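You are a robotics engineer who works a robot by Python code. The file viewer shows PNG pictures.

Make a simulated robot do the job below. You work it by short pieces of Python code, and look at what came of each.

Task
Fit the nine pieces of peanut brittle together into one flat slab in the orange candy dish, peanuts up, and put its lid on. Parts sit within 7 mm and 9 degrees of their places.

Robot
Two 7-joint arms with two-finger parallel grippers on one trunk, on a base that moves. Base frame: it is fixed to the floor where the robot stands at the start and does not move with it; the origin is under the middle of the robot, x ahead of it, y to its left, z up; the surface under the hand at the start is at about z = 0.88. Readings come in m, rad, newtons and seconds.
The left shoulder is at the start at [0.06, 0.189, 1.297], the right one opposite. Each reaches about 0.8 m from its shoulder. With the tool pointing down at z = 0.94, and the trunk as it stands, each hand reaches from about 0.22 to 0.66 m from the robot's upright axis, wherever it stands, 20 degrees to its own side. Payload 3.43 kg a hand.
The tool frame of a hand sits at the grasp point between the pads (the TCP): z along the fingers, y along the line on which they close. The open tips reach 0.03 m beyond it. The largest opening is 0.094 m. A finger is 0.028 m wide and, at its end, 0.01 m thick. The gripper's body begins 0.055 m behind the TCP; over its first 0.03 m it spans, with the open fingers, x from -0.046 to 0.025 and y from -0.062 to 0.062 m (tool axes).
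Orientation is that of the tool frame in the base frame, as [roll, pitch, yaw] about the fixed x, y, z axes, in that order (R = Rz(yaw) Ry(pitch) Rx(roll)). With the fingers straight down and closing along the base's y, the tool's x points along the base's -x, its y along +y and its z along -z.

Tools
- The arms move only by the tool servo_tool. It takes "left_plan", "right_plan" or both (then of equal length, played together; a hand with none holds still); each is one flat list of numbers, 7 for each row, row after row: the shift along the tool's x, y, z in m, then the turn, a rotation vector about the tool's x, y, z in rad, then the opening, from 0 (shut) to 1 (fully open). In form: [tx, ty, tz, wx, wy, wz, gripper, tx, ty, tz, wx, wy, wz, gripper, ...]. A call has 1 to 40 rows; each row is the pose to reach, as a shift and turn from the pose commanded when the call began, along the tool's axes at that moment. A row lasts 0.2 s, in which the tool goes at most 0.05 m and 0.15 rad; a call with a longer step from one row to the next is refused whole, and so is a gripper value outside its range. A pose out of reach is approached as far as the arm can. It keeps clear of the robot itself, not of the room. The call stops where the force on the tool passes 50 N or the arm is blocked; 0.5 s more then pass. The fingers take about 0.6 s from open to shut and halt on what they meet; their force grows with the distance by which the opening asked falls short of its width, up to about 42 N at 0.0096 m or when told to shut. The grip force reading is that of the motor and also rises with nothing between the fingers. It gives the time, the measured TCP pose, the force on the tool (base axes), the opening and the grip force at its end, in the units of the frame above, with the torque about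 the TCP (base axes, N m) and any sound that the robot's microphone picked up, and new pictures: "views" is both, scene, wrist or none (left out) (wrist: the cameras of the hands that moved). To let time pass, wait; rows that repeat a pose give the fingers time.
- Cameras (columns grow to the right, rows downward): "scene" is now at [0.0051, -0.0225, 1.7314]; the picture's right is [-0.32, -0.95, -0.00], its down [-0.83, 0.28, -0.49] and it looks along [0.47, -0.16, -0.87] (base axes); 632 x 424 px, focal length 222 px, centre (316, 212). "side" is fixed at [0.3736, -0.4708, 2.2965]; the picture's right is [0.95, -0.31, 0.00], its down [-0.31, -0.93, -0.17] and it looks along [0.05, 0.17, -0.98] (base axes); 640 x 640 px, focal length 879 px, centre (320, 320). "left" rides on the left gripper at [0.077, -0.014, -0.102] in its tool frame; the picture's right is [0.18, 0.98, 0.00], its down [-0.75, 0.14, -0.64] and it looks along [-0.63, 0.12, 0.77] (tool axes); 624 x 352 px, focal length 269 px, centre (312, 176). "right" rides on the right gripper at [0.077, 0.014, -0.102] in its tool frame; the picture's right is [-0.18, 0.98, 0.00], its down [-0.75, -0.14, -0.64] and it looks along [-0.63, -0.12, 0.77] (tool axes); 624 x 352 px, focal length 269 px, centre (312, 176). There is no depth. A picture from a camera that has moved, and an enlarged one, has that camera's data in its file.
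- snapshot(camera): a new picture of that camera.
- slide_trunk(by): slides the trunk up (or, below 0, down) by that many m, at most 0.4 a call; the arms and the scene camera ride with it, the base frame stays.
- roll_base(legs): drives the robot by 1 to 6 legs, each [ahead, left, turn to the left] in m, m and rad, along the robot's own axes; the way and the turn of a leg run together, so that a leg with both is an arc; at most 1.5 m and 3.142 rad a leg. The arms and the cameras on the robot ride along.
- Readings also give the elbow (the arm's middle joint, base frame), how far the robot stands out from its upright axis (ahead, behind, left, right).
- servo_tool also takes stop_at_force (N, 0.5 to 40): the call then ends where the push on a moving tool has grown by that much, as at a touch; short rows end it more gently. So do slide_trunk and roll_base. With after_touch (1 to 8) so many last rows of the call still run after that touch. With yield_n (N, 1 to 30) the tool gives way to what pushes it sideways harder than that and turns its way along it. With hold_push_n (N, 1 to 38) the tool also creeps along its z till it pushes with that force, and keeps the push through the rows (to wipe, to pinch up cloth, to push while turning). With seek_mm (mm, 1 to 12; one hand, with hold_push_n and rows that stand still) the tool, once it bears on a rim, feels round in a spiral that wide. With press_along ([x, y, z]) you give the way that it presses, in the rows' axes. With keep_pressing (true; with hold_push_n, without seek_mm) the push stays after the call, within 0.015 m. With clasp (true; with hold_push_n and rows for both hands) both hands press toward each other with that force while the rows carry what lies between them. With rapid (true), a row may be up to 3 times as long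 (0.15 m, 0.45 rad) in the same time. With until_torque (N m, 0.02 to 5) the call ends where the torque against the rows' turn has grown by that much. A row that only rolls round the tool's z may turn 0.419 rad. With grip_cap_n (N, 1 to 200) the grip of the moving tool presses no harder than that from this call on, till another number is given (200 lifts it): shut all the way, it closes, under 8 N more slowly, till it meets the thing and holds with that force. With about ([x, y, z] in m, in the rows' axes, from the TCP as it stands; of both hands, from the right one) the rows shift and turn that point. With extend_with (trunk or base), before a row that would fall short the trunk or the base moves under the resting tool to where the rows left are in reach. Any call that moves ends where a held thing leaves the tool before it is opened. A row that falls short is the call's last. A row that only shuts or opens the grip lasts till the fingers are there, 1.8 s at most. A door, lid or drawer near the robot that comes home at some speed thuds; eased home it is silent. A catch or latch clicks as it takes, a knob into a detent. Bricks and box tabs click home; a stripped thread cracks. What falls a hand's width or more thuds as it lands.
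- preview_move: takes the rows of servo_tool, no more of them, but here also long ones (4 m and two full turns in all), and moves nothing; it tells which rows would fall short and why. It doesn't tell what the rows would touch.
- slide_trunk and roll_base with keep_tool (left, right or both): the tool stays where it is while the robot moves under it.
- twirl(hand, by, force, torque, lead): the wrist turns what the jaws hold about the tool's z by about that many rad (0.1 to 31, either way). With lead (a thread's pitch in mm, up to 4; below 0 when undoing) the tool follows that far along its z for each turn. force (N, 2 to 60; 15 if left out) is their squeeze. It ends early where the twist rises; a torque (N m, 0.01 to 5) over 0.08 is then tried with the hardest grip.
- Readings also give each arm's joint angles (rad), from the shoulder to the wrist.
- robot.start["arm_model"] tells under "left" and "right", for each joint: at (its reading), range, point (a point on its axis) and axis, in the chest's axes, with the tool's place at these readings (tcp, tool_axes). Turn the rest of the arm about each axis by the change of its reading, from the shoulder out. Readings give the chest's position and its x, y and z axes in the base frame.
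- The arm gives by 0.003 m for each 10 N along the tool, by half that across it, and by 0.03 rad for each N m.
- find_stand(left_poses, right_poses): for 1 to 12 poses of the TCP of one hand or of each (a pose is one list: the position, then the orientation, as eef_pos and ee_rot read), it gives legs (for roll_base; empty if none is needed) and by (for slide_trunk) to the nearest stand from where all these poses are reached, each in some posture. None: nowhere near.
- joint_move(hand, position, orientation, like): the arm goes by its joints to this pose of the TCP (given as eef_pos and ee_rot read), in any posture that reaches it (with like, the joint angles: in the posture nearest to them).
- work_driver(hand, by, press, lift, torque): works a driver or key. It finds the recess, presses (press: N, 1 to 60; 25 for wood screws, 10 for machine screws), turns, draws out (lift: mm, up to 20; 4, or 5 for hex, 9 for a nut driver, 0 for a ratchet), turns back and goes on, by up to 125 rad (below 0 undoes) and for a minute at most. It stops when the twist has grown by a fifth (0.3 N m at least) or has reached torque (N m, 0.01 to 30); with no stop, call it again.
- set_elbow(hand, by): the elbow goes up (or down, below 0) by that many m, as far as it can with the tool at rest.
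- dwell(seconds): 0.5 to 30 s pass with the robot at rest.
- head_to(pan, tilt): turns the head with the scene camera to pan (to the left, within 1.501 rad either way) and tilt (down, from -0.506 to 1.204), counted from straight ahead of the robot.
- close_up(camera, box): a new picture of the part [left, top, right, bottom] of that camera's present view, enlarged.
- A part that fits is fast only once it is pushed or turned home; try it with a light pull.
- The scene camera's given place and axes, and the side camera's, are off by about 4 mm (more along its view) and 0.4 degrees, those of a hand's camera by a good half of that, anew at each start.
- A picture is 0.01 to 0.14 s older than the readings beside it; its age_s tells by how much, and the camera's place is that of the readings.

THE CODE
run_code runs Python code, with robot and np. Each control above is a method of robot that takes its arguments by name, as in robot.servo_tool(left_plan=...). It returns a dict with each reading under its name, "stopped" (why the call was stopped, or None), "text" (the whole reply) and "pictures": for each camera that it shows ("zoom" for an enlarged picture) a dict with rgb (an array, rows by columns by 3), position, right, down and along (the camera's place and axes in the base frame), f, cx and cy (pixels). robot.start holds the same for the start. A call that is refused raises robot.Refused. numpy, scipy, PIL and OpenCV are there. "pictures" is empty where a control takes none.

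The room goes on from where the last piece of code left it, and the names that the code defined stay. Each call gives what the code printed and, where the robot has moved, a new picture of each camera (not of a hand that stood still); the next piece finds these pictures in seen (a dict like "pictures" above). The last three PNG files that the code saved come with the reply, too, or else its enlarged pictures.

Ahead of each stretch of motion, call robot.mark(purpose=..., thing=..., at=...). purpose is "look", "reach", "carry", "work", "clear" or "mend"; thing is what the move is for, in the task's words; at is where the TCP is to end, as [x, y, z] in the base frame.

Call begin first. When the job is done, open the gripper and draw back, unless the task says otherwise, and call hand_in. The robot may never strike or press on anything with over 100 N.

Request:
begin()

```text
The code runs in /workdir/runs/start0.
clock: 0.0
left_eef_pos: [0.4141, 0.0157, 1.1417]
left_ee_rot: [3.14, 0.0, 3.141]
left_contact_force: [0.2, 0.0, 0.4]
left_moment: [0.01, 0.01, -0.01]
left_width: 0.0942
left_finger_force: 0.2
left_joint angles: [-0.454, 0.52, 0.113, 1.857, 0.002, 0.649, 0.452]
left_elbow: [0.2421, 0.1012, 1.541]
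right_eef_pos: [0.2732, -0.3106, 1.2085]
right_ee_rot: [-3.14, 0.0, -3.141]
right_contact_force: [-0.5, 0.7, 0.0]
right_moment: [0.02, -0.02, 0.01]
right_width: 0.0941
right_finger_force: 0.0
right_joint angles: [0.518, -0.079, 0.257, 2.295, 0.0, 0.668, -0.518]
right_elbow: [0.1016, -0.213, 1.605]
trunk travel left (down, up): [-0.869, 0.121]
robot x, y, heading: [-0.0007, 0.0022, -0.001]
stands out: [0.467, 0.23, 0.275, 0.373]
chest position: [0.0013, -0.0004, 1.2967]
chest axes: [[1.0, 0.0, -0.001], [0.0, 1.0, 0.0008], [0.001, -0.0008, 1.0]]
head pan, tilt: [-0.323, 1.056]
at 0 s; pictures: scene, right, left, side
```

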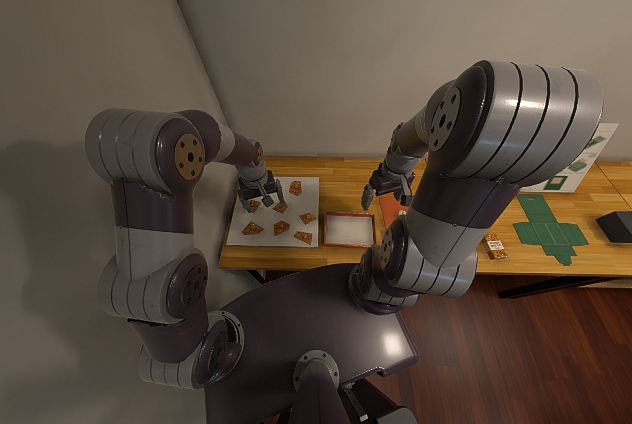

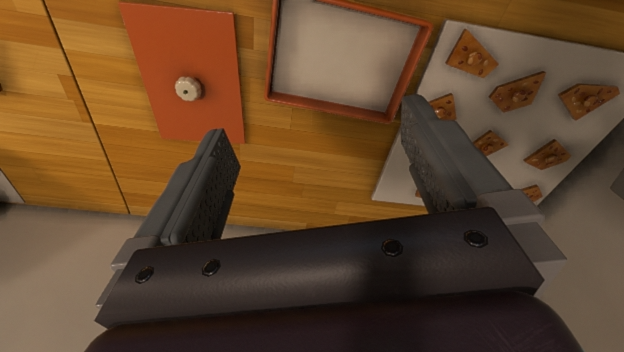

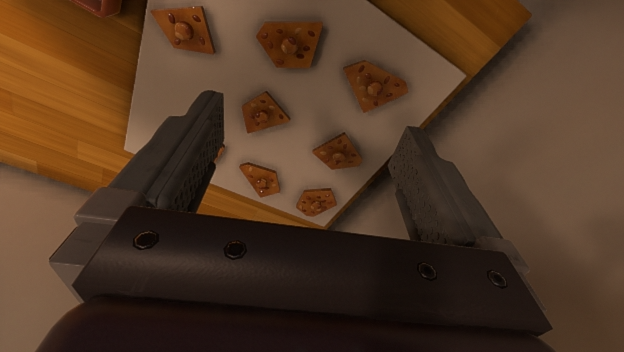

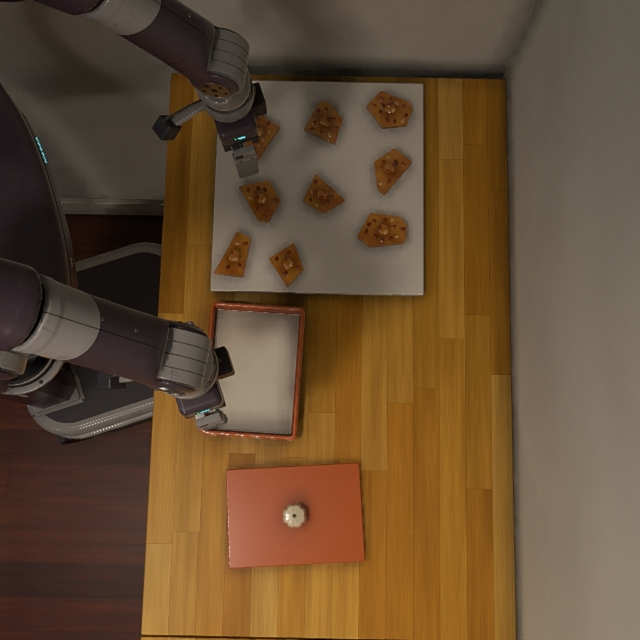

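```python
from PIL import Image
import cv2
print(robot.start.keys())
for k,p in robot.start['pictures'].items():
    print(k,{a:(np.round(b,4).tolist() if a!='rgb' else b.shape) for a,b in p.items()})
r=robot.close_up(camera='side',box=[200,75,440,315])
z1=r['pictures']['zoom']
print({a:(b if a!='rgb' else b.shape) for a,b in z1.items()})
print(r['text'])
r=robot.close_up(camera='side',box=[180,285,340,445])
z2=r['pictures']['zoom']
print(robot.start['arm_model'])
```

```text
dict_keys(['stopped', 'text', 'clock', 'left_eef_pos', 'left_ee_rot', 'left_contact_force', 'left_moment', 'left_width', 'left_finger_force', 'left_joint angles', 'left_elbow', 'right_eef_pos', 'right_ee_rot', 'right_contact_force', 'right_moment', 'right_width', 'right_finger_force', 'right_joint angles', 'right_elbow', 'trunk travel left (down, up)', 'robot x, y, heading', 'stands out', 'chest position', 'chest axes', 'head pan, tilt', 'pictures', 'arm_model'])
scene {'position': [0.0051, -0.0225, 1.7314], 'right': [-0.3177, -0.9482, -0.0004], 'down': [-0.8254, 0.2767, -0.492], 'along': [0.4667, -0.156, -0.8706], 'f': 221.9, 'cx': 316.0, 'cy': 212.0, 'age_s': 0.031, 'rgb': (424, 632, 3)}
right {'position': [0.1977, -0.2981, 1.3108], 'right': [0.1842, 0.9829, 0.0004], 'down': [0.7544, -0.1416, 0.6411], 'along': [0.6302, -0.1178, -0.7675], 'f': 269.4, 'cx': 312.0, 'cy': 176.0, 'age_s': 0.032, 'rgb': (352, 624, 3)}
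left {'position': [0.3371, 0.0006, 1.2452], 'right': [-0.1842, 0.9829, -0.0009], 'down': [0.754, 0.1419, 0.6414], 'along': [0.6306, 0.1174, -0.7672], 'f': 269.4, 'cx': 312.0, 'cy': 176.0, 'age_s': 0.018, 'rgb': (352, 624, 3)}
side {'position': [0.3736, -0.4708, 2.2965], 'right': [0.9492, -0.3146, 0.0], 'down': [-0.3098, -0.9347, -0.1741], 'along': [0.0548, 0.1653, -0.9847], 'f': 879.2, 'cx': 320.0, 'cy': 320.0, 'age_s': 0.066, 'rgb': (640, 640, 3)}
{'position': array([ 0.3736, -0.4708,  2.2965]), 'right': array([ 0.9492, -0.3146,  0.    ]), 'down': array([-0.3098, -0.9347, -0.1741]), 'along': array([ 0.0548,  0.1653, -0.9847]), 'f': 2344.5, 'cx': 320.0, 'cy': 653.3, 'age_s': 0.066, 'rgb': (640, 640, 3)}
2.67 times; it has an f, cx and cy of its own
{'left': {'at': [-0.45326, 0.52011, 0.11362, 1.8579, 0.00175, 0.64856, 0.45134], 'range': [[-2.25147, 2.25147], [-0.31416, 2.70526], [-0.45379, 1.65806], [0.03491, 2.56563], [-2.86234, 2.86234], [-2.00713, 0.95993], [-3.00197, 3.00197]], 'point': [[0.0588, 0.1898, -0.0997], [0.0587, 0.1898, 0.0003], [0.1295, 0.1554, 0.1382], [0.239, 0.1021, 0.2457], [0.3109, 0.067, 0.1979], [0.4112, 0.0181, 0.0517], [0.4113, 0.018, -0.0183]], 'axis': [[-0.001, 0.0008, 1.0], [0.4379, 0.899, -0.0002], [0.4379, 0.899, -0.0002], [0.4379, 0.899, -0.0002], [-0.5449, 0.2657, 0.7953], [0.4367, 0.8996, -0.0013], [-0.0019, 0.0024, 1.0]], 'slides': [False, False, False, False, False, False, False], 'tcp': [0.4116, 0.0176, -0.1533], 'tool_axes': [[-1.0, 0.0005, -0.0019], [0.0006, 1.0, -0.0024], [0.0019, -0.0024, -1.0]]}, 'right': {'at': [0.51801, -0.07941, 0.25709, 2.29528, -0.00017, 0.66864, -0.51801], 'range': [[-2.25147, 2.25147], [-0.31416, 2.70526], [-0.45379, 1.65806], [0.03491, 2.56563], [-2.86234, 2.86234], [-2.00713, 0.95993], [-3.00197, 3.00197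]], 'point': [[0.0588, -0.1879, -0.0994], [0.0587, -0.1878, 0.0006], [0.0476, -0.1815, 0.1589], [0.1014, -0.2121, 0.3091], [0.1718, -0.2522, 0.2627], [0.271, -0.3088, 0.1186], [0.271, -0.3089, 0.0486]], 'axis': [[0.001, -0.0008, -1.0], [0.4951, 0.8688, -0.0002], [0.4951, 0.8688, -0.0002], [0.4951, 0.8688, -0.0002], [0.5394, -0.3076, -0.7839], [0.4951, 0.8688, -0.0002], [0.0011, -0.0009, -1.0]], 'slides': [False, False, False, False, False, False, False], 'tcp': [0.2712, -0.309, -0.0864], 'tool_axes': [[-1.0, -0.0001, -0.0011], [-0.0001, 1.0, -0.0009], [0.0011, -0.0009, -1.0]]}}
at 0 s; pictures: 002_zoom.png, 003_zoom.png
```

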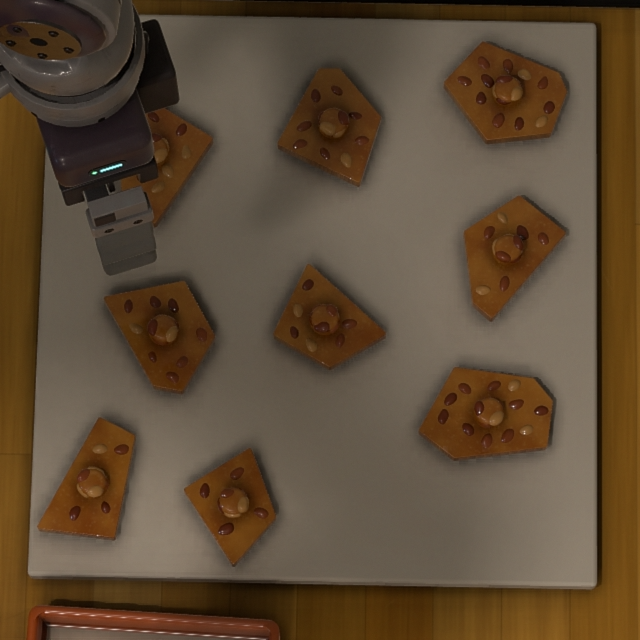

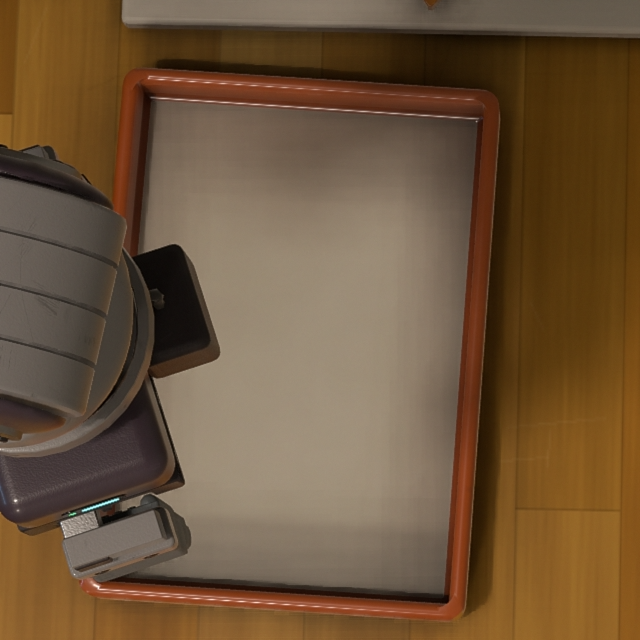

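```python
import pickle
P0=robot.start['pictures']
cent={'A':(258,135),'B':(324,122),'C':(390,110),'D':(391,170),'E':(260,200),'F':(323,194),'G':(384,230),'H':(234,255),'I':(287,264)}
Z={}
for k,(u,v) in cent.items():
    r=robot.close_up(camera='side',box=[u-53,v-53,u+53,v+53])
    Z[k]=r['pictures']['zoom']
print(Z['A']['rgb'].shape,Z['A']['f'])
rows=[np.hstack([Z[k]['rgb'][120:520,120:520] for k in ks]) for ks in ['ABC','EFD','HIG']]
Image.fromarray(np.vstack(rows)).save('m.png')
r=robot.close_up(camera='left',box=[130,0,430,230]); zl=r['pictures']['zoom']; Image.fromarray(zl['rgb']).save('zl.png')
print(zl['rgb'].shape)
r=robot.close_up(camera='scene',box=[220,165,420,260]); zs=r['pictures']['zoom']; Image.fromarray(zs['rgb']).save('zs.png')
```

```text
(640, 640, 3) 5308.3
(352, 624, 3)
at 0 s; pictures: m.png, zl.png, zs.png
```

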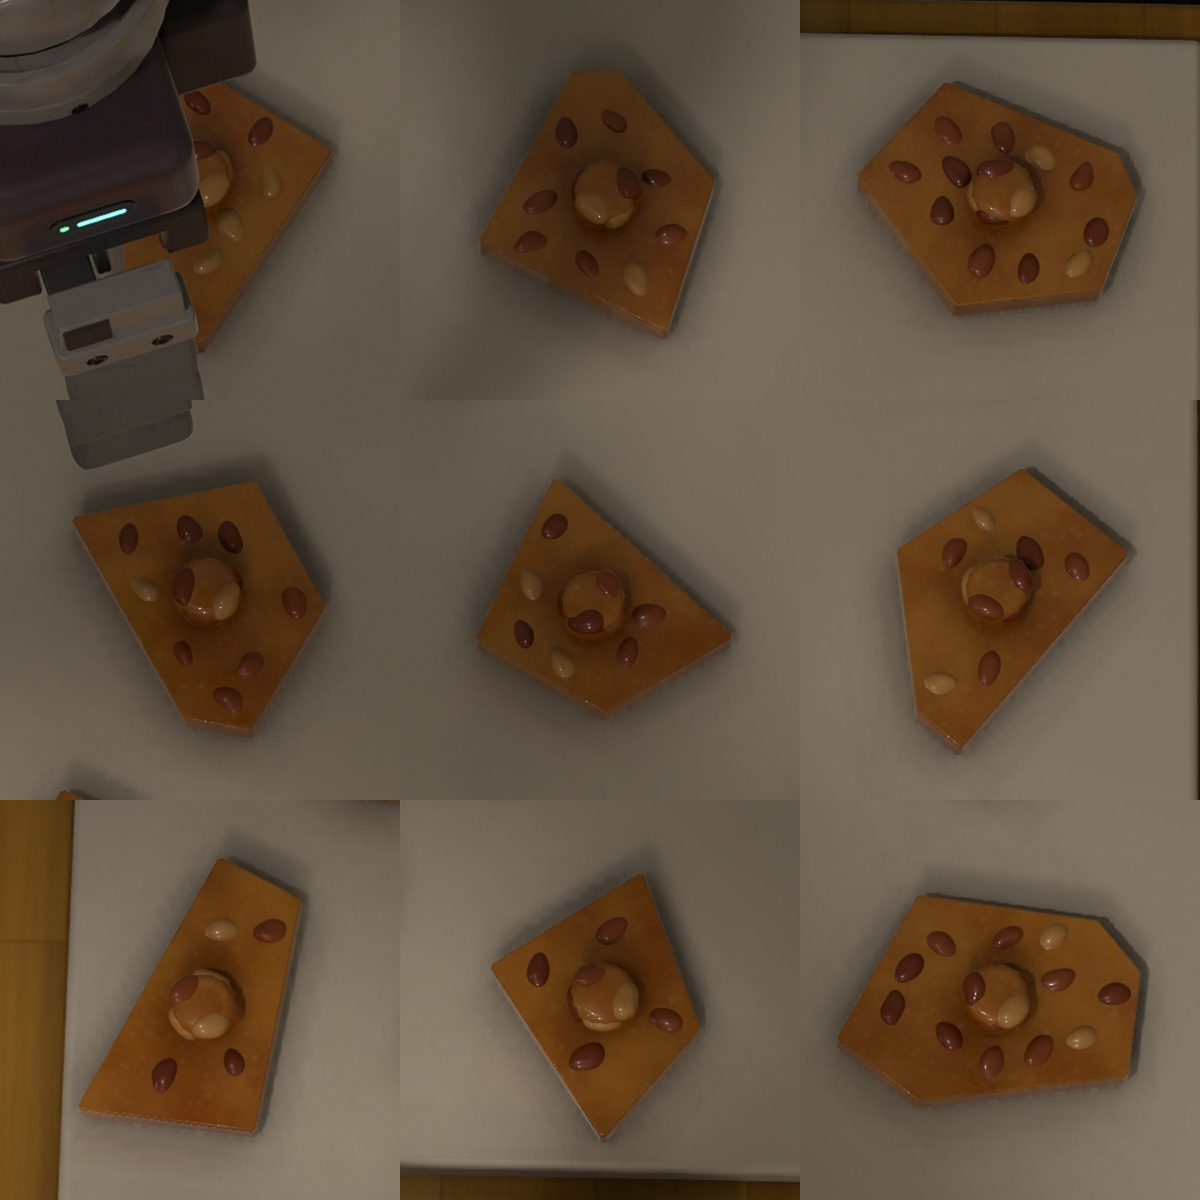

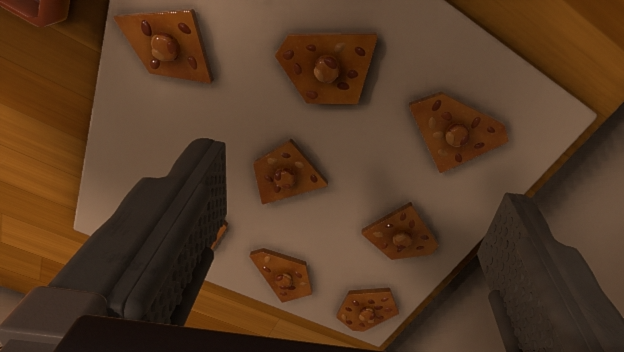

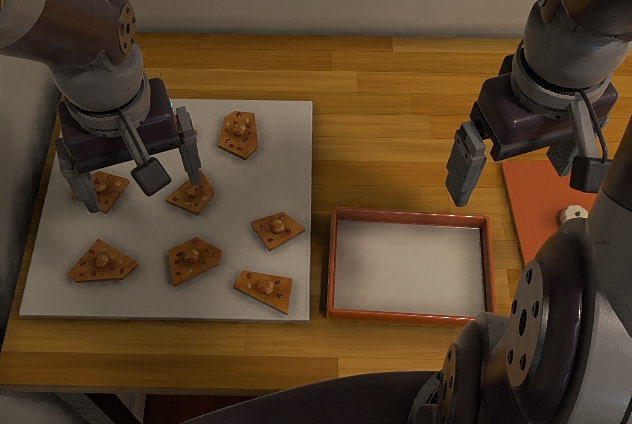

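```python
def cu(cam,box):
    return robot.close_up(camera=cam,box=[int(round(b)) for b in box])['pictures']['zoom']
def ray(p,u,v):
    d=np.array(p['along'])+np.array(p['right'])*(u-p['cx'])/p['f']+np.array(p['down'])*(v-p['cy'])/p['f']
    return np.array(p['position'],float),d/np.linalg.norm(d)
def onz(p,u,v,z):
    o,d=ray(p,u,v); return o+d*(z-o[2])/d[2]
def proj(p,X):
    X=np.asarray(X,float)-np.array(p['position'])
    z=X@np.array(p['along'])
    return np.stack([p['cx']+p['f']*(X@np.array(p['right']))/z,p['cy']+p['f']*(X@np.array(p['down']))/z],-1)
def tri(obs):
    A=np.zeros((3,3));b=np.zeros(3)
    rs=[ray(*o) for o in obs]
    for o,d in rs:
        M=np.eye(3)-np.outer(d,d);A+=M;b+=M@o
    X=np.linalg.solve(A,b)
    return X,[np.linalg.norm(np.cross(X-o,d)) for o,d in rs]
def bright(im,g=1.6):
    return np.clip(255*(im/255.)**(1/g),0,255).astype(np.uint8)
LZ={}
for k,(u,v) in {'A':(375,87),'E':(290,45),'H':(183,32),'F':(264,113)}.items():
    LZ[k]=cu('left',[u-56,v-32,u+56,v+31])
Image.fromarray(bright(np.vstack([np.hstack([LZ['A']['rgb'],LZ['E']['rgb']]),np.hstack([LZ['H']['rgb'],LZ['F']['rgb']])]))).save('lz.png')
SZ={}
SZ['a']=cu('scene',[225,185,330,255]); SZ['d']=cu('scene',[300,190,405,260])
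Image.fromarray(bright(np.vstack([SZ['a']['rgb'],SZ['d']['rgb']]),1.3)).resize((1264,1696),Image.LANCZOS).save('sz.png')
RZ={}
RZ['d']=cu('right',[240,0,462,125]);RZ['l']=cu('right',[60,0,326,150]);RZ['k']=cu('right',[136,60,240,119]);RZ['h']=cu('right',[420,20,530,82])
Image.fromarray(bright(np.vstack([np.hstack([RZ['d']['rgb'],RZ['l']['rgb']]),np.hstack([RZ['k']['rgb'],RZ['h']['rgb']])]),1.3)).save('rz.png')
```

```text
at 0 s; pictures: lz.png, sz.png, rz.png
```

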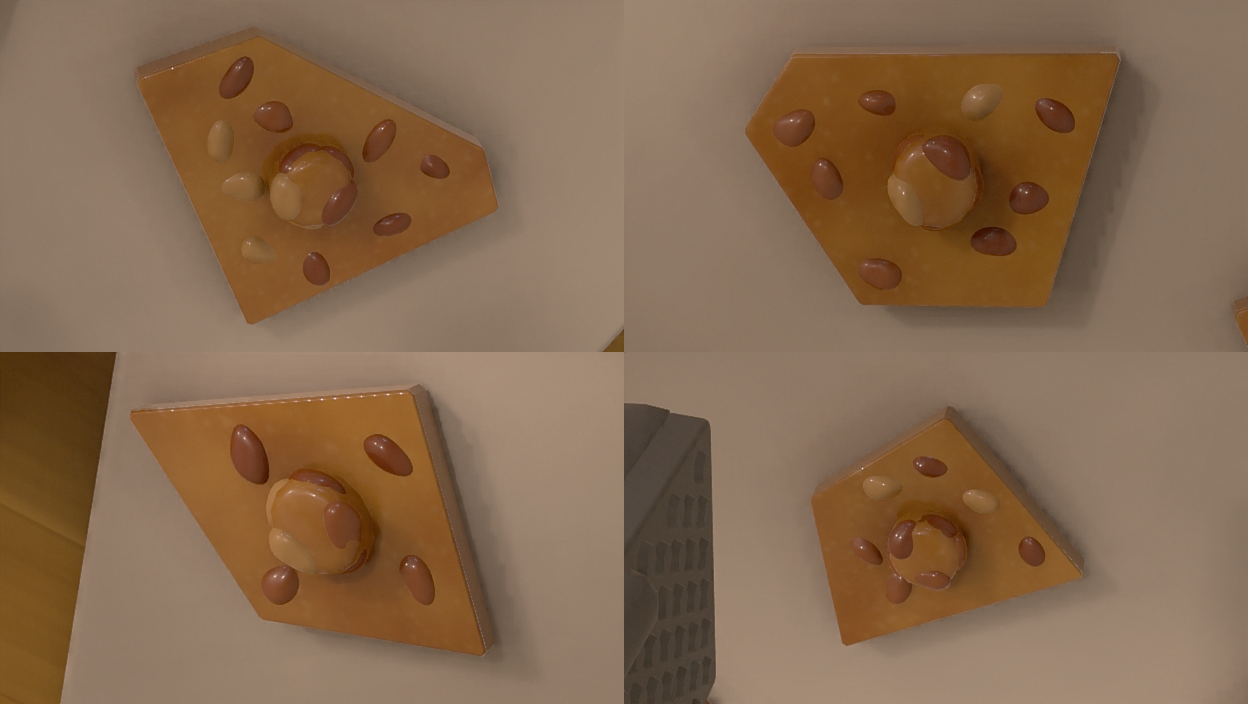

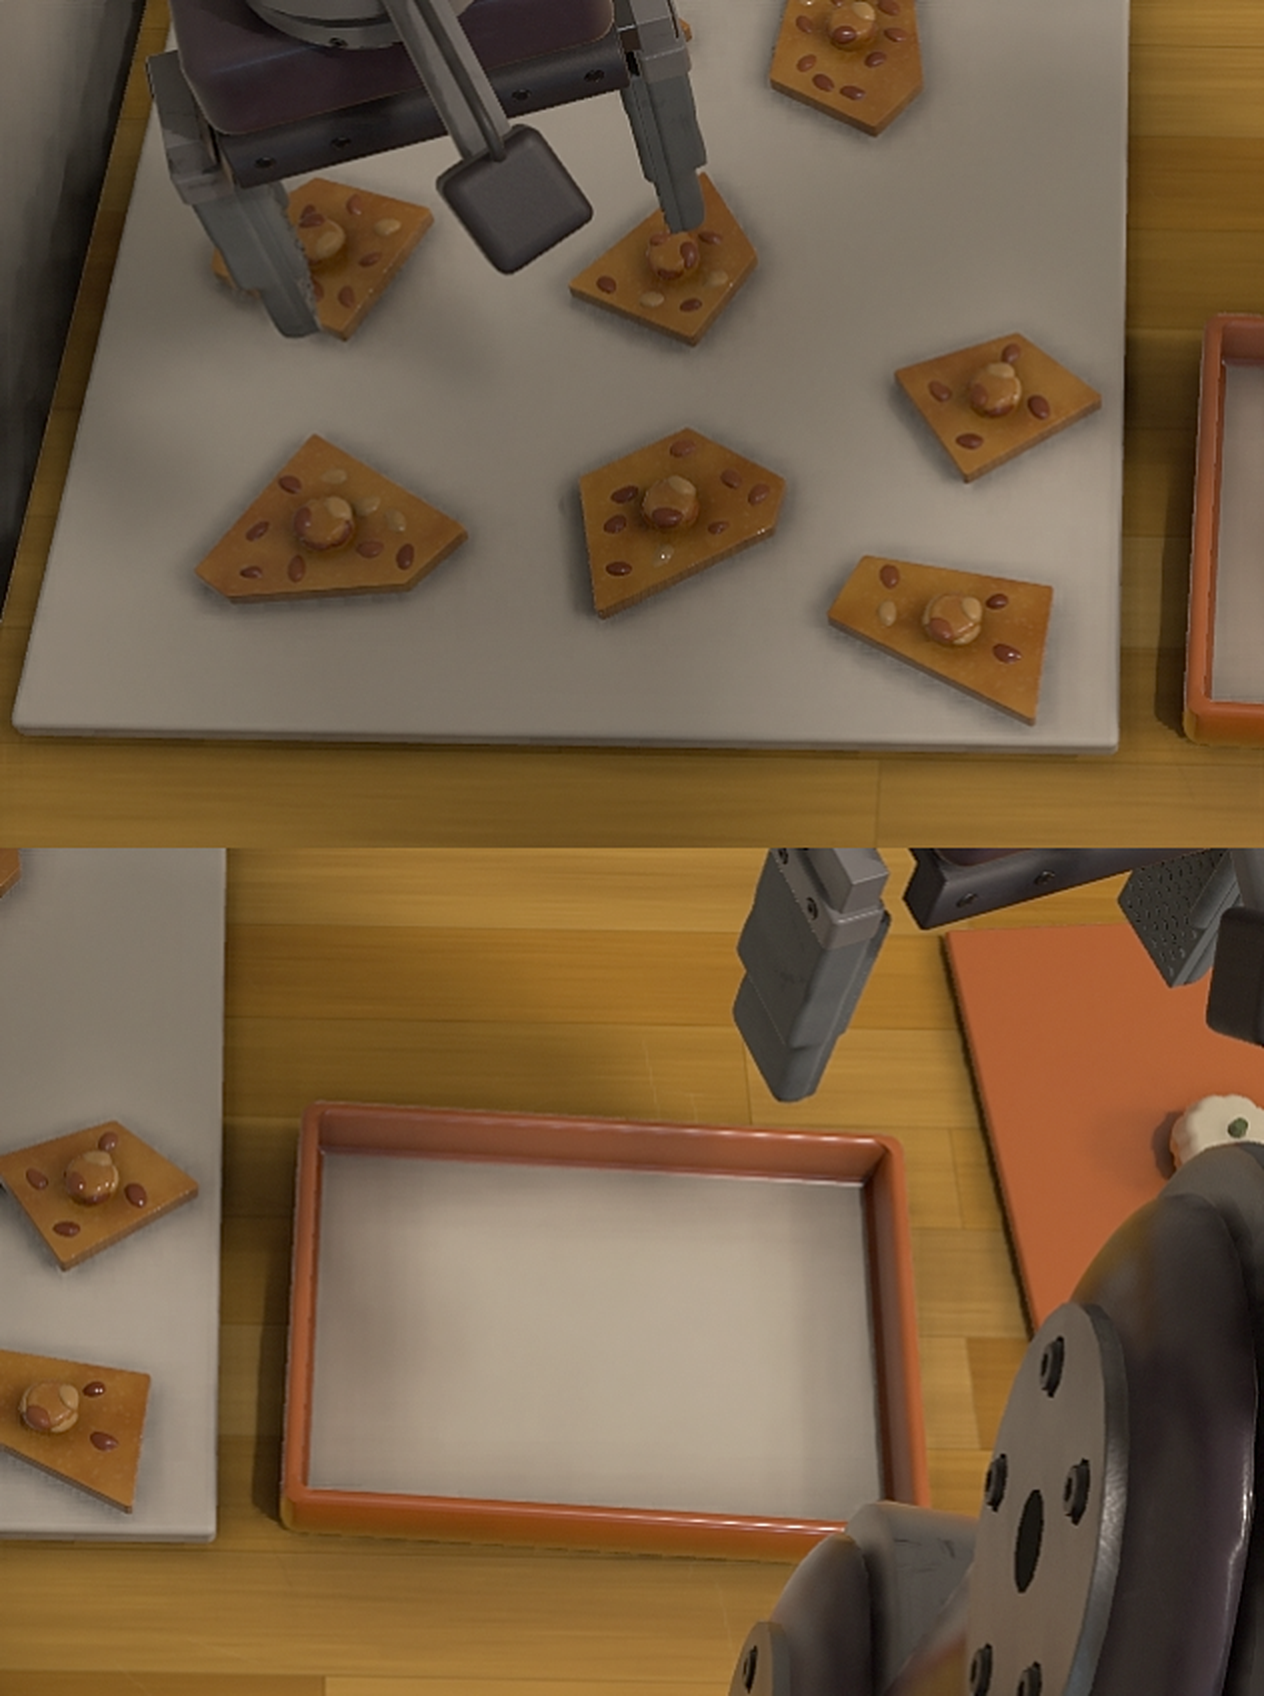

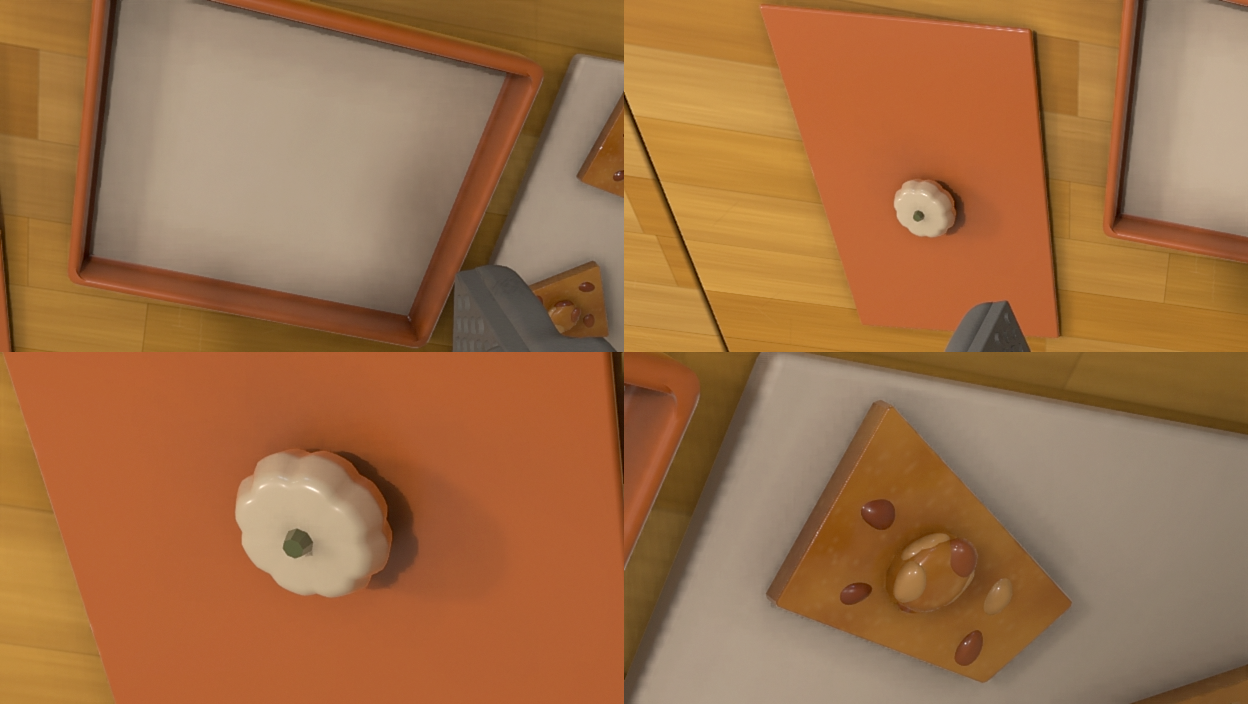

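```python
from scipy.spatial.transform import Rotation as Rot
from scipy.optimize import least_squares
tile={'A':(0,0),'B':(400,0),'C':(800,0),'E':(0,400),'F':(400,400),'D':(800,400),'H':(0,800),'I':(400,800),'G':(800,800)}
cl={'B':[(573,71),(623,71),(714,180),(666,332),(481,241)],
'C':[(946,83),(1118,151),(1137,191),(1099,292),(954,305),(858,180)],
'E':[(74,518),(256,482),(324,602),(251,730),(185,717)],
'F':[(556,479),(731,635),(604,712),(477,637)],
'D':[(1023,469),(1127,551),(959,748),(918,709),(897,551)],
'H':[(220,858),(301,899),(256,1130),(80,1107)],
'I':[(642,873),(700,1025),(603,1137),(491,967)],
'G':[(918,895),(1100,919),(1140,971),(1128,1075),(917,1099),(838,1040)],
'A':[(332,149),(201,346)]}
OBS=[] # name, cam, pic, u, v
for k,pts in cl.items():
    for i,(u,v) in enumerate(pts):
        OBS.append((k+str(i),'side',Z[k],u-tile[k][0]+120,v-tile[k][1]+120))
for n,(u,v) in {'A1':(138,78),'A2':(258,36),'A3':(485,150),'A4':(497,208),'A0':(249,324)}.items(): OBS.append((n,'left',LZ['A'],u,v))
for n,(u,v) in {'E4':(794,55),'E0':(1119,55),'E1':(1047,307),'E2':(861,303),'E3':(745,132)}.items(): OBS.append((n,'left',LZ['E'],u-624,v))
for n,(u,v) in {'H2':(131,413),'H3':(412,392),'H0':(485,656),'H1':(263,618)}.items(): OBS.append((n,'left',LZ['H'],u,v-352))
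for n,(u,v) in {'F3':(945,418),'F0':(1082,577),'F1':(846,646),'F2':(812,502)}.items(): OBS.append((n,'left',LZ['F'],u-624,v-352))
for n,(u,v) in {'H3':(890,406),'H0':(1072,603),'H1':(986,682),'H2':(776,602)}.items(): OBS.append((n,'right',RZ['h'],u-624,v-352))
for n,(u,v) in {'A0':(315,434),'A1':(467,531),'A2':(408,584),'A3':(228,595),'A4':(196,570),'E0':(599,609),'E1':(580,478),'E2':(687,428),'E3':(785,480),'E4':(778,524),'H0':(829,614),'H1':(863,555),'H2':(1053,587),'H3':(1034,718),'I0':(895,373),'I1':(1019,333),'I2':(1101,398),'I3':(967,476),'F0':(570,286),'F3':(694,339),'F2':(757,255),'F1':(706,173),'B3':(433,211),'B4':(344,332),'G4':(876,129),'G3x':(921,84)}.items():
    if n in('G4','G3x'): n={'G4':'G5','G3x':'G4'}[n]
    OBS.append((n,'scene',SZ['a'],u/2,v/2))
names=sorted({o[0] for o in OBS})
for n in names:
    ob=[o for o in OBS if o[0]==n]
    if len(ob)>1:
        X,e=tri([o[2:] for o in ob]); print(n,[o[1] for o in ob],X.round(4),np.round(np.array(e)*1000,1))
```

```text
A0 ['side', 'left', 'scene'] [0.4916 0.0988 0.9067] [3.6 2.4 1.5]
A1 ['side', 'left', 'scene'] [0.4406 0.0573 0.9019] [3.7 2.6 1.6]
A2 ['left', 'scene'] [0.4241 0.0803 0.9127] [0.7 0.7]
A3 ['left', 'scene'] [0.4375 0.137  0.9156] [0.3 0.3]
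A4 ['left', 'scene'] [0.4499 0.1454 0.9153] [0. 0.]
B3 ['side', 'scene'] [0.5698 0.0406 0.9044] [2.6 2.6]
B4 ['side', 'scene'] [0.5291 0.0809 0.906 ] [2.2 2.2]
E0 ['side', 'left', 'scene'] [0.3962 0.0212 0.904 ] [3.5 2.5 2.3]
E1 ['side', 'left', 'scene'] [0.4473 0.016  0.9023] [3.8 2.3 2.1]
E2 ['side', 'left', 'scene'] [ 0.454  -0.0239  0.9034] [2.8 1.4 2. ]
E3 ['side', 'left', 'scene'] [ 0.4245 -0.0513  0.9011] [3.1 1.3 2.4]
E4 ['side', 'left', 'scene'] [ 0.4082 -0.0431  0.9028] [2.6 2.4 2.2]
F0 ['side', 'left', 'scene'] [0.5237 0.0019 0.9033] [3.6 2.3 1.5]
F1 ['side', 'left', 'scene'] [ 0.5552 -0.0561  0.9032] [3.1 2.2 1.3]
F2 ['side', 'left', 'scene'] [ 0.5158 -0.0654  0.9022] [3.5 2.  1.5]
F3 ['side', 'left', 'scene'] [ 0.4889 -0.0348  0.9024] [2.8 1.6 1.4]
G4 ['side', 'scene'] [ 0.5692 -0.1443  0.9011] [2.4 2.4]
G5 ['side', 'scene'] [ 0.5539 -0.1224  0.9029] [2.4 2.4]
H0 ['side', 'left', 'right', 'scene'] [ 0.3796 -0.0669  0.9456] [10.6 57.3 23.2 29. ]
H1 ['side', 'left', 'right', 'scene'] [ 0.3873 -0.09    0.9612] [ 1.8 49.3 22.6 33.1]
H2 ['side', 'left', 'right', 'scene'] [ 0.3668 -0.1348  0.9292] [11.1 46.3 16.9 21.5]
H3 ['side', 'left', 'right', 'scene'] [ 0.3376 -0.1062  0.9054] [25.3 66.2 20.7 21.3]
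I0 ['side', 'scene'] [ 0.4524 -0.1     0.903 ] [2.5 2.5]
I1 ['side', 'scene'] [ 0.4539 -0.1458  0.9039] [1.9 1.9]
I2 ['side', 'scene'] [ 0.4202 -0.1659  0.9021] [2.7 2.7]
I3 ['side', 'scene'] [ 0.4057 -0.1121  0.903 ] [2.5 2.5]
at 0 s; pictures: none, as the robot has not moved
```

```python
OBS=[o for o in OBS if not(o[1]=='left' and o[0][0]=='H')]
for n,(u,v) in {'I2':(131,413),'I3':(412,392),'I0':(485,656),'I1':(263,618)}.items(): OBS.append((n,'left',LZ['H'],u,v-352))
for k,(u,v) in {'B':(337,153),'C':(316,202),'D':(260,180)}.items():
    LZ[k]=cu('left',[u-52,v-29,u+52,v+30])
for k,(u,v) in {'E':(517,93),'A':(572,100),'B':(547,155)}.items():
    RZ[k]=cu('right',[u-52,v-29,u+52,v+30])
Image.fromarray(bright(np.vstack([np.hstack([LZ[a]['rgb'],RZ[b]['rgb']]) for a,b in zip('BCD','EAB')]))).save('lz.png')
DZ={}
DZ['tl']=cu('side',[190,285,296,391]);DZ['tr']=cu('side',[230,285,336,391]);DZ['bl']=cu('side',[190,360,296,466]);DZ['br']=cu('side',[230,360,336,466])
Image.fromarray(bright(np.vstack([np.hstack([DZ['tl']['rgb'],DZ['tr']['rgb']]),np.hstack([DZ['bl']['rgb'],DZ['br']['rgb']])]),1.4)).save('dz.png')
DZ['lid']=cu('side',[215,435,375,595])
Image.fromarray(bright(DZ['lid']['rgb'],1.3)).resize((1280,1280),Image.LANCZOS).save('lid.png')
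```

```text
at 0 s; pictures: lz.png, dz.png, lid.png
```

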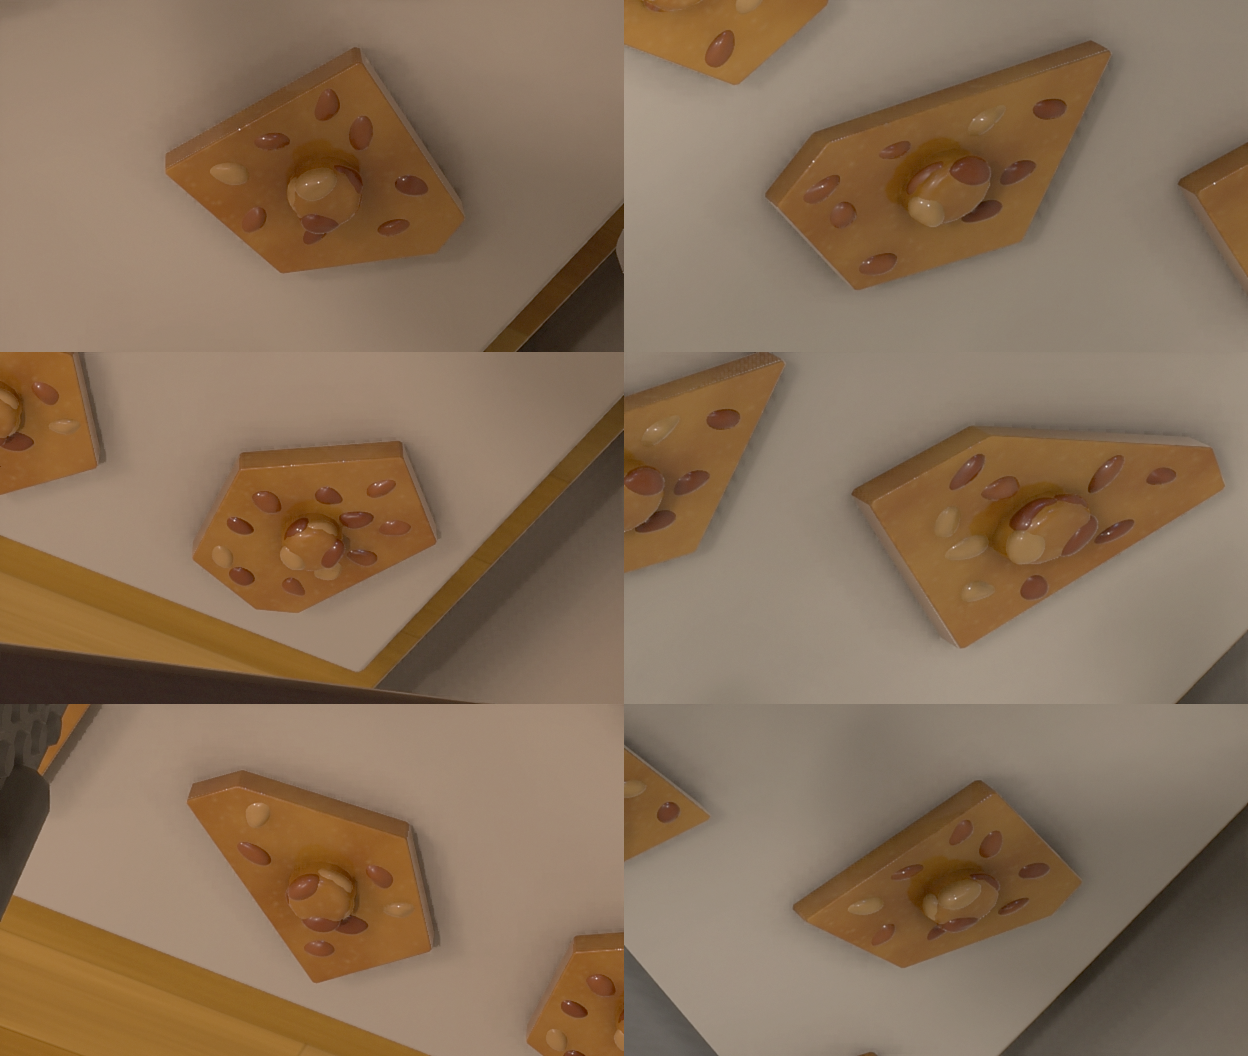

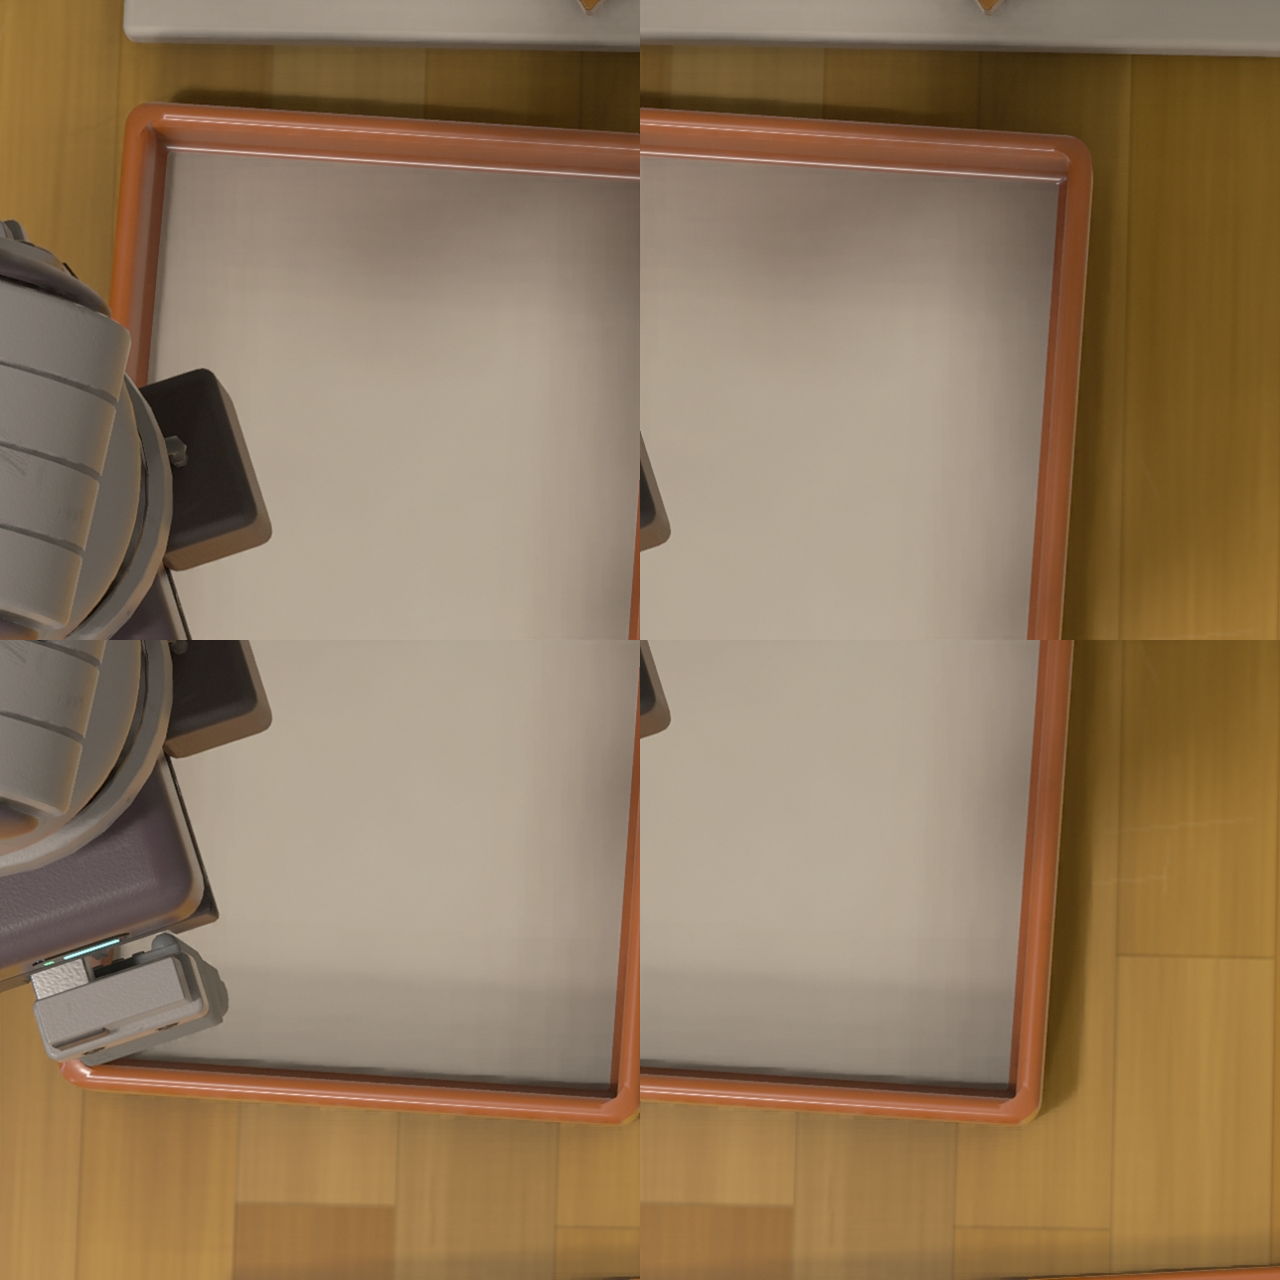

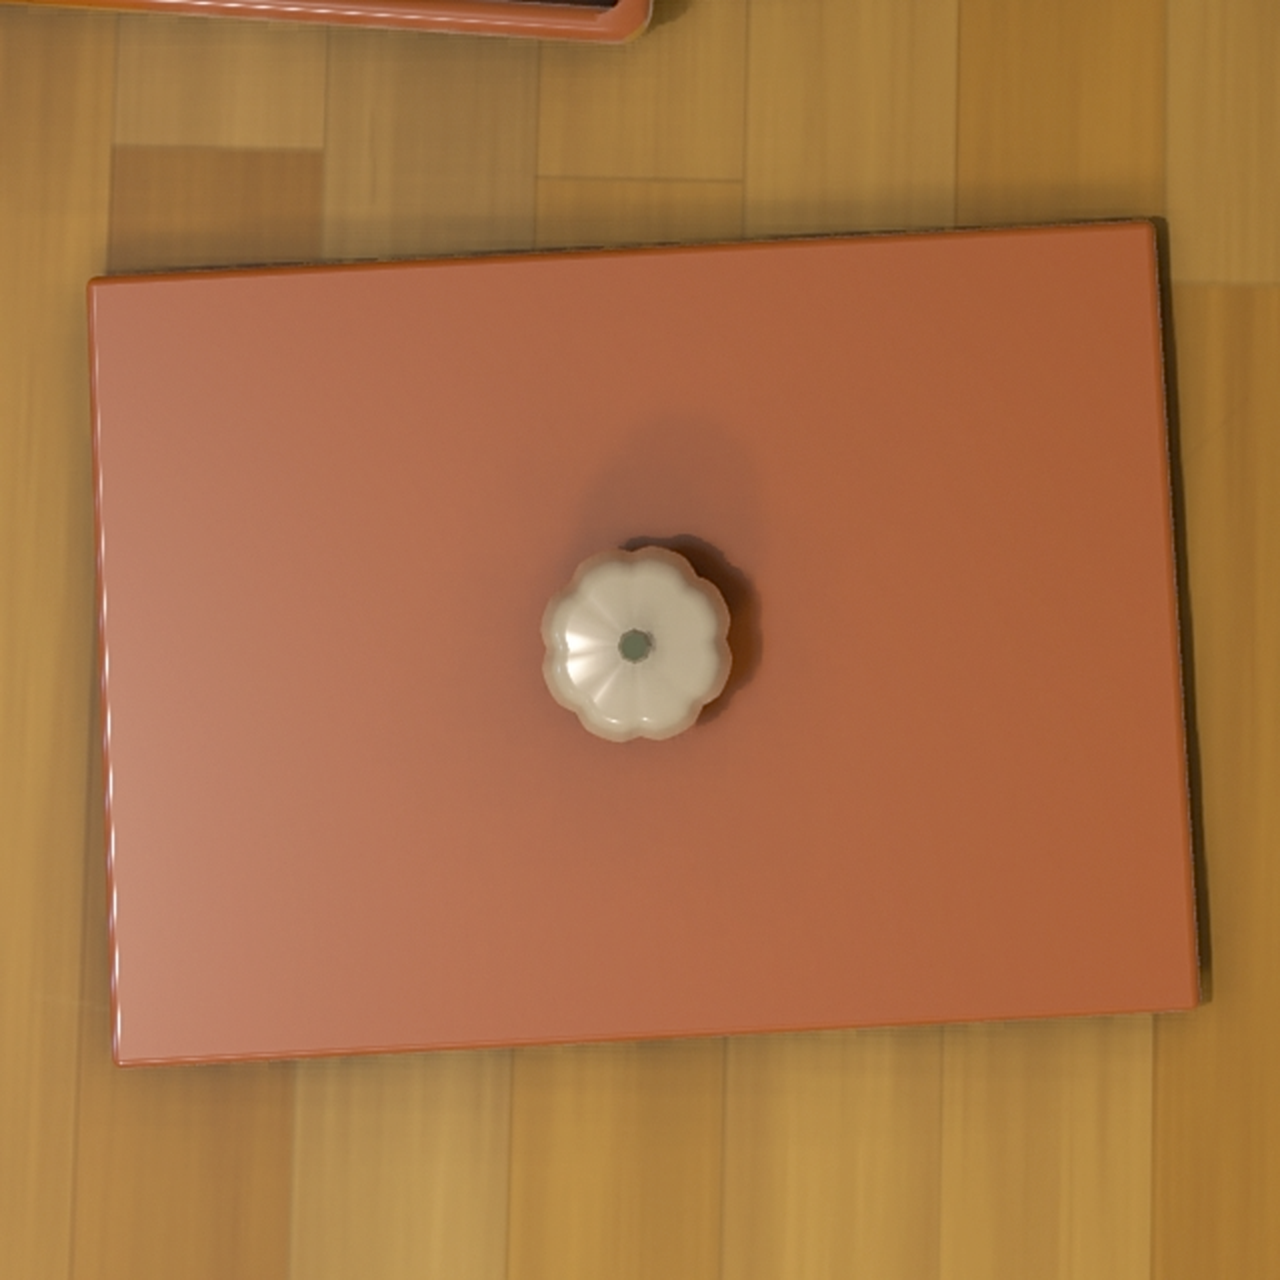

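```python
def add(cam,pic,d,ox=0,oy=0,s=1):
    for n,(u,v) in d.items(): OBS.append((n,cam,pic,(u-ox)/s,(v-oy)/s))
add('left',LZ['B'],{'B3':(166,174),'B4':(357,60),'B0':(464,219),'B1':(438,252),'B2':(281,273)})
add('left',LZ['C'],{'C4':(239,468),'C5':(402,457),'C0':(435,545),'C1':(298,613),'C2':(256,609),'C3':(193,561)},0,352)
add('left',LZ['D'],{'D2':(188,801),'D3':(238,787),'D4':(408,839),'D0':(431,951),'D1':(315,983)},0,704)
add('right',RZ['E'],{'E0':(1110,50),'E1':(1024,240),'E2':(856,291),'E3':(777,206),'E4':(828,142)},624)
add('right',RZ['A'],{'A1':(870,503),'A2':(992,436),'A3':(1212,447),'A4':(1225,487),'A0':(960,648)},624,352)
add('right',RZ['B'],{'B3':(807,921),'B4':(996,792),'B0':(1082,882),'B1':(1046,915),'B2':(903,968)},624,704)
add('side',DZ['tl'],{'fnl':(167,150)});add('side',DZ['tr'],{'ffl':(1061,184)},640);add('side',DZ['br'],{'ffr':(1010,1084)},640,640)
add('scene',SZ['d'],{'ffl':(323,1152),'ffr':(861,1186),'stem':(1238,1126),'l1':(946,933)},0,848,2)
add('right',RZ['d'],{'fnl':(508,74),'ffl':(407,316),'ffr':(93,255)})
add('side',DZ['lid'],{'l0':(87,279),'l1':(1155,218),'l2':(1200,1007),'l3':(113,1068),'stem':(635,646)},0,0,2)
add('right',RZ['l'],{'l3':(761,6),'l0':(1032,30),'l1':(1058,337),'l2':(863,323)},624)
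add('right',RZ['k'],{'stem':(297,545)},0,352)
cams=['side','scene','left','right']
def corr(p,c):
    q=dict(p);R=Rot.from_rotvec(c[3:]).as_matrix()
    q['position']=np.array(p['position'])+c[:3]
    for a in('right','down','along'): q[a]=R@np.array(p[a])
    return q
names=sorted({o[0] for o in OBS})
X0={}
for n in names:
    ob=[o for o in OBS if o[0]==n]
    X0[n]=tri([o[2:] for o in ob])[0] if len(ob)>1 else onz(*ob[0][2:],0.9)
def res(x):
    C=dict(zip(cams,x[:24].reshape(4,6)));zt=x[24];X=dict(zip(names,x[25:].reshape(-1,3)))
    r=[]
    for n,c,p,u,v in OBS: r+=list((proj(corr(p,C[c]),X[n])-[u,v])/1.2)
    for c in cams:
        s=1 if c in('side','scene') else .6
        r+=list(C[c][:3]/(.003*s))+list(C[c][3:]/(.005*s))
    r+=[(X[n][2]-zt)/.0002 for n in names if n[0].isupper()]
    zl=np.mean([X['l%d'%i][2] for i in range(4)])
    r+=[(X['l%d'%i][2]-zl)/.0003 for i in range(4)]
    return np.array(r)
s=least_squares(res,np.r_[np.zeros(24),.9,np.concatenate([X0[n] for n in names])],x_scale=.001,loss='soft_l1')
C=dict(zip(cams,s.x[:24].reshape(4,6)));zt=s.x[24];X=dict(zip(names,s.x[25:].reshape(-1,3)))
cov=np.linalg.inv(s.jac.T@s.jac)
print(zt,np.sqrt(np.diag(cov))[24:28],s.cost)
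for c in cams: print(c,(C[c][:3]*1000).round(1),np.degrees(C[c][3:]).round(2))
for n in names:
    if not n[0].isupper(): print(n,X[n].round(4))
rr=res(s.x)[:2*len(OBS)].reshape(-1,2)*1.2
print([(o[0],o[1],r.round(1)) for o,r in zip(OBS,rr) if np.hypot(*r)>2.5])
poly={k:np.array([X[n][:2] for n in names if n[0]==k])[::-1] for k in 'ABCDEFGHI'}
def area(P): return .5*np.sum(P[:,0]*np.roll(P[:,1],-1)-P[:,1]*np.roll(P[:,0],-1))
def cen(P):
    c=P[:,0]*np.roll(P[:,1],-1)-P[:,1]*np.roll(P[:,0],-1); return ((P+np.roll(P,-1,0))*c[:,None]).sum(0)/(3*c.sum())
for k,P in poly.items():
    e=np.roll(P,-1,0)-P;L=np.linalg.norm(e,axis=1);a=np.arctan2(e[:,1],e[:,0])
    ang=180-np.degrees((a-np.roll(a,1))%(2*np.pi))
    print(k,'area',round(area(P)*1e6),'c',cen(P).round(4),' '.join('<%.0f> %.1f'%(g,l*1000) for g,l in zip(ang,L)))
print(sum(area(P) for P in poly.values())*1e6, np.linalg.norm(X['fnl']-X['ffl']),np.linalg.norm(X['ffr']-X['ffl']))
print([np.linalg.norm(X['l%d'%i]-X['l%d'%((i+1)%4)]) for i in range(4)])
```

```text
0.9044356361579451 [0.00294443 0.00232253 0.00217288 0.00295225] 59.32201256132713
side [ 0.6  1.  -0.7] [ 0.11 -0.07 -0.03]
scene [-1.8  0.6  1.2] [-0.14 -0.04  0.12]
left [ 2.4 -1.8 -2. ] [-0.05  0.11  0.1 ]
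right [-1.4  0.8  1.5] [ 0.05  0.11 -0.05]
ffl [ 0.4254 -0.214   0.8918]
ffr [ 0.3533 -0.3906  0.8915]
fnl [ 0.3018 -0.1638  0.8944]
l0 [ 0.2384 -0.4122  0.8925]
l1 [ 0.4411 -0.4675  0.8925]
l2 [ 0.4009 -0.6124  0.8924]
l3 [ 0.1988 -0.5571  0.8925]
stem [ 0.3198 -0.5123  0.9233]
[('B3', 'side', array([ 0.3, -3.9])), ('E2', 'side', array([0.9, 3.9])), ('E4', 'scene', array([-2.4,  1.2])), ('B4', 'left', array([2.3, 1.6])), ('B1', 'left', array([-2.9,  1.2])), ('C3', 'left', array([-1. , -2.6])), ('B1', 'right', array([4.5, 0.3]))]
A area 3142 c [0.4556 0.1017] <95> 15.0 <139> 59.9 <136> 27.3 <81> 67.2 <90> 61.8
B area 2897 c [0.568  0.0841] <89> 57.4 <81> 45.3 <124> 41.2 <128> 13.3 <118> 56.7
C area 3342 c [0.6783 0.0693] <103> 46.2 <118> 40.6 <118> 30.6 <136> 13.1 <136> 51.7 <109> 37.7
D area 2766 c [ 0.644  -0.0288] <117> 46.5 <140> 15.2 <87> 73.0 <90> 37.2 <106> 42.1
E area 2913 c [ 0.4259 -0.0112] <130> 18.3 <109> 40.3 <122> 40.9 <106> 50.9 <74> 64.7
F area 2308 c [ 0.5223 -0.0363] <95> 40.4 <118> 40.7 <75> 65.5 <72> 50.7
G area 3489 c [ 0.5991 -0.1243] <99> 26.8 <136> 57.6 <104> 29.4 <137> 18.1 <134> 49.9 <111> 46.4
H area 2519 c [ 0.3555 -0.0905] <70> 47.4 <93> 65.5 <107> 24.7 <91> 78.3
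I area 2136 c [ 0.433  -0.1289] <90> 55.8 <74> 39.7 <119> 45.6 <77> 48.3
25513.495739344326 0.13343750174084792 0.1907678047217358
[np.float64(0.21005566803222536), np.float64(0.15036783400617765), np.float64(0.20952152735413876), np.float64(0.15030746871293812)]
at 0 s; pictures: none, as the robot has not moved
```

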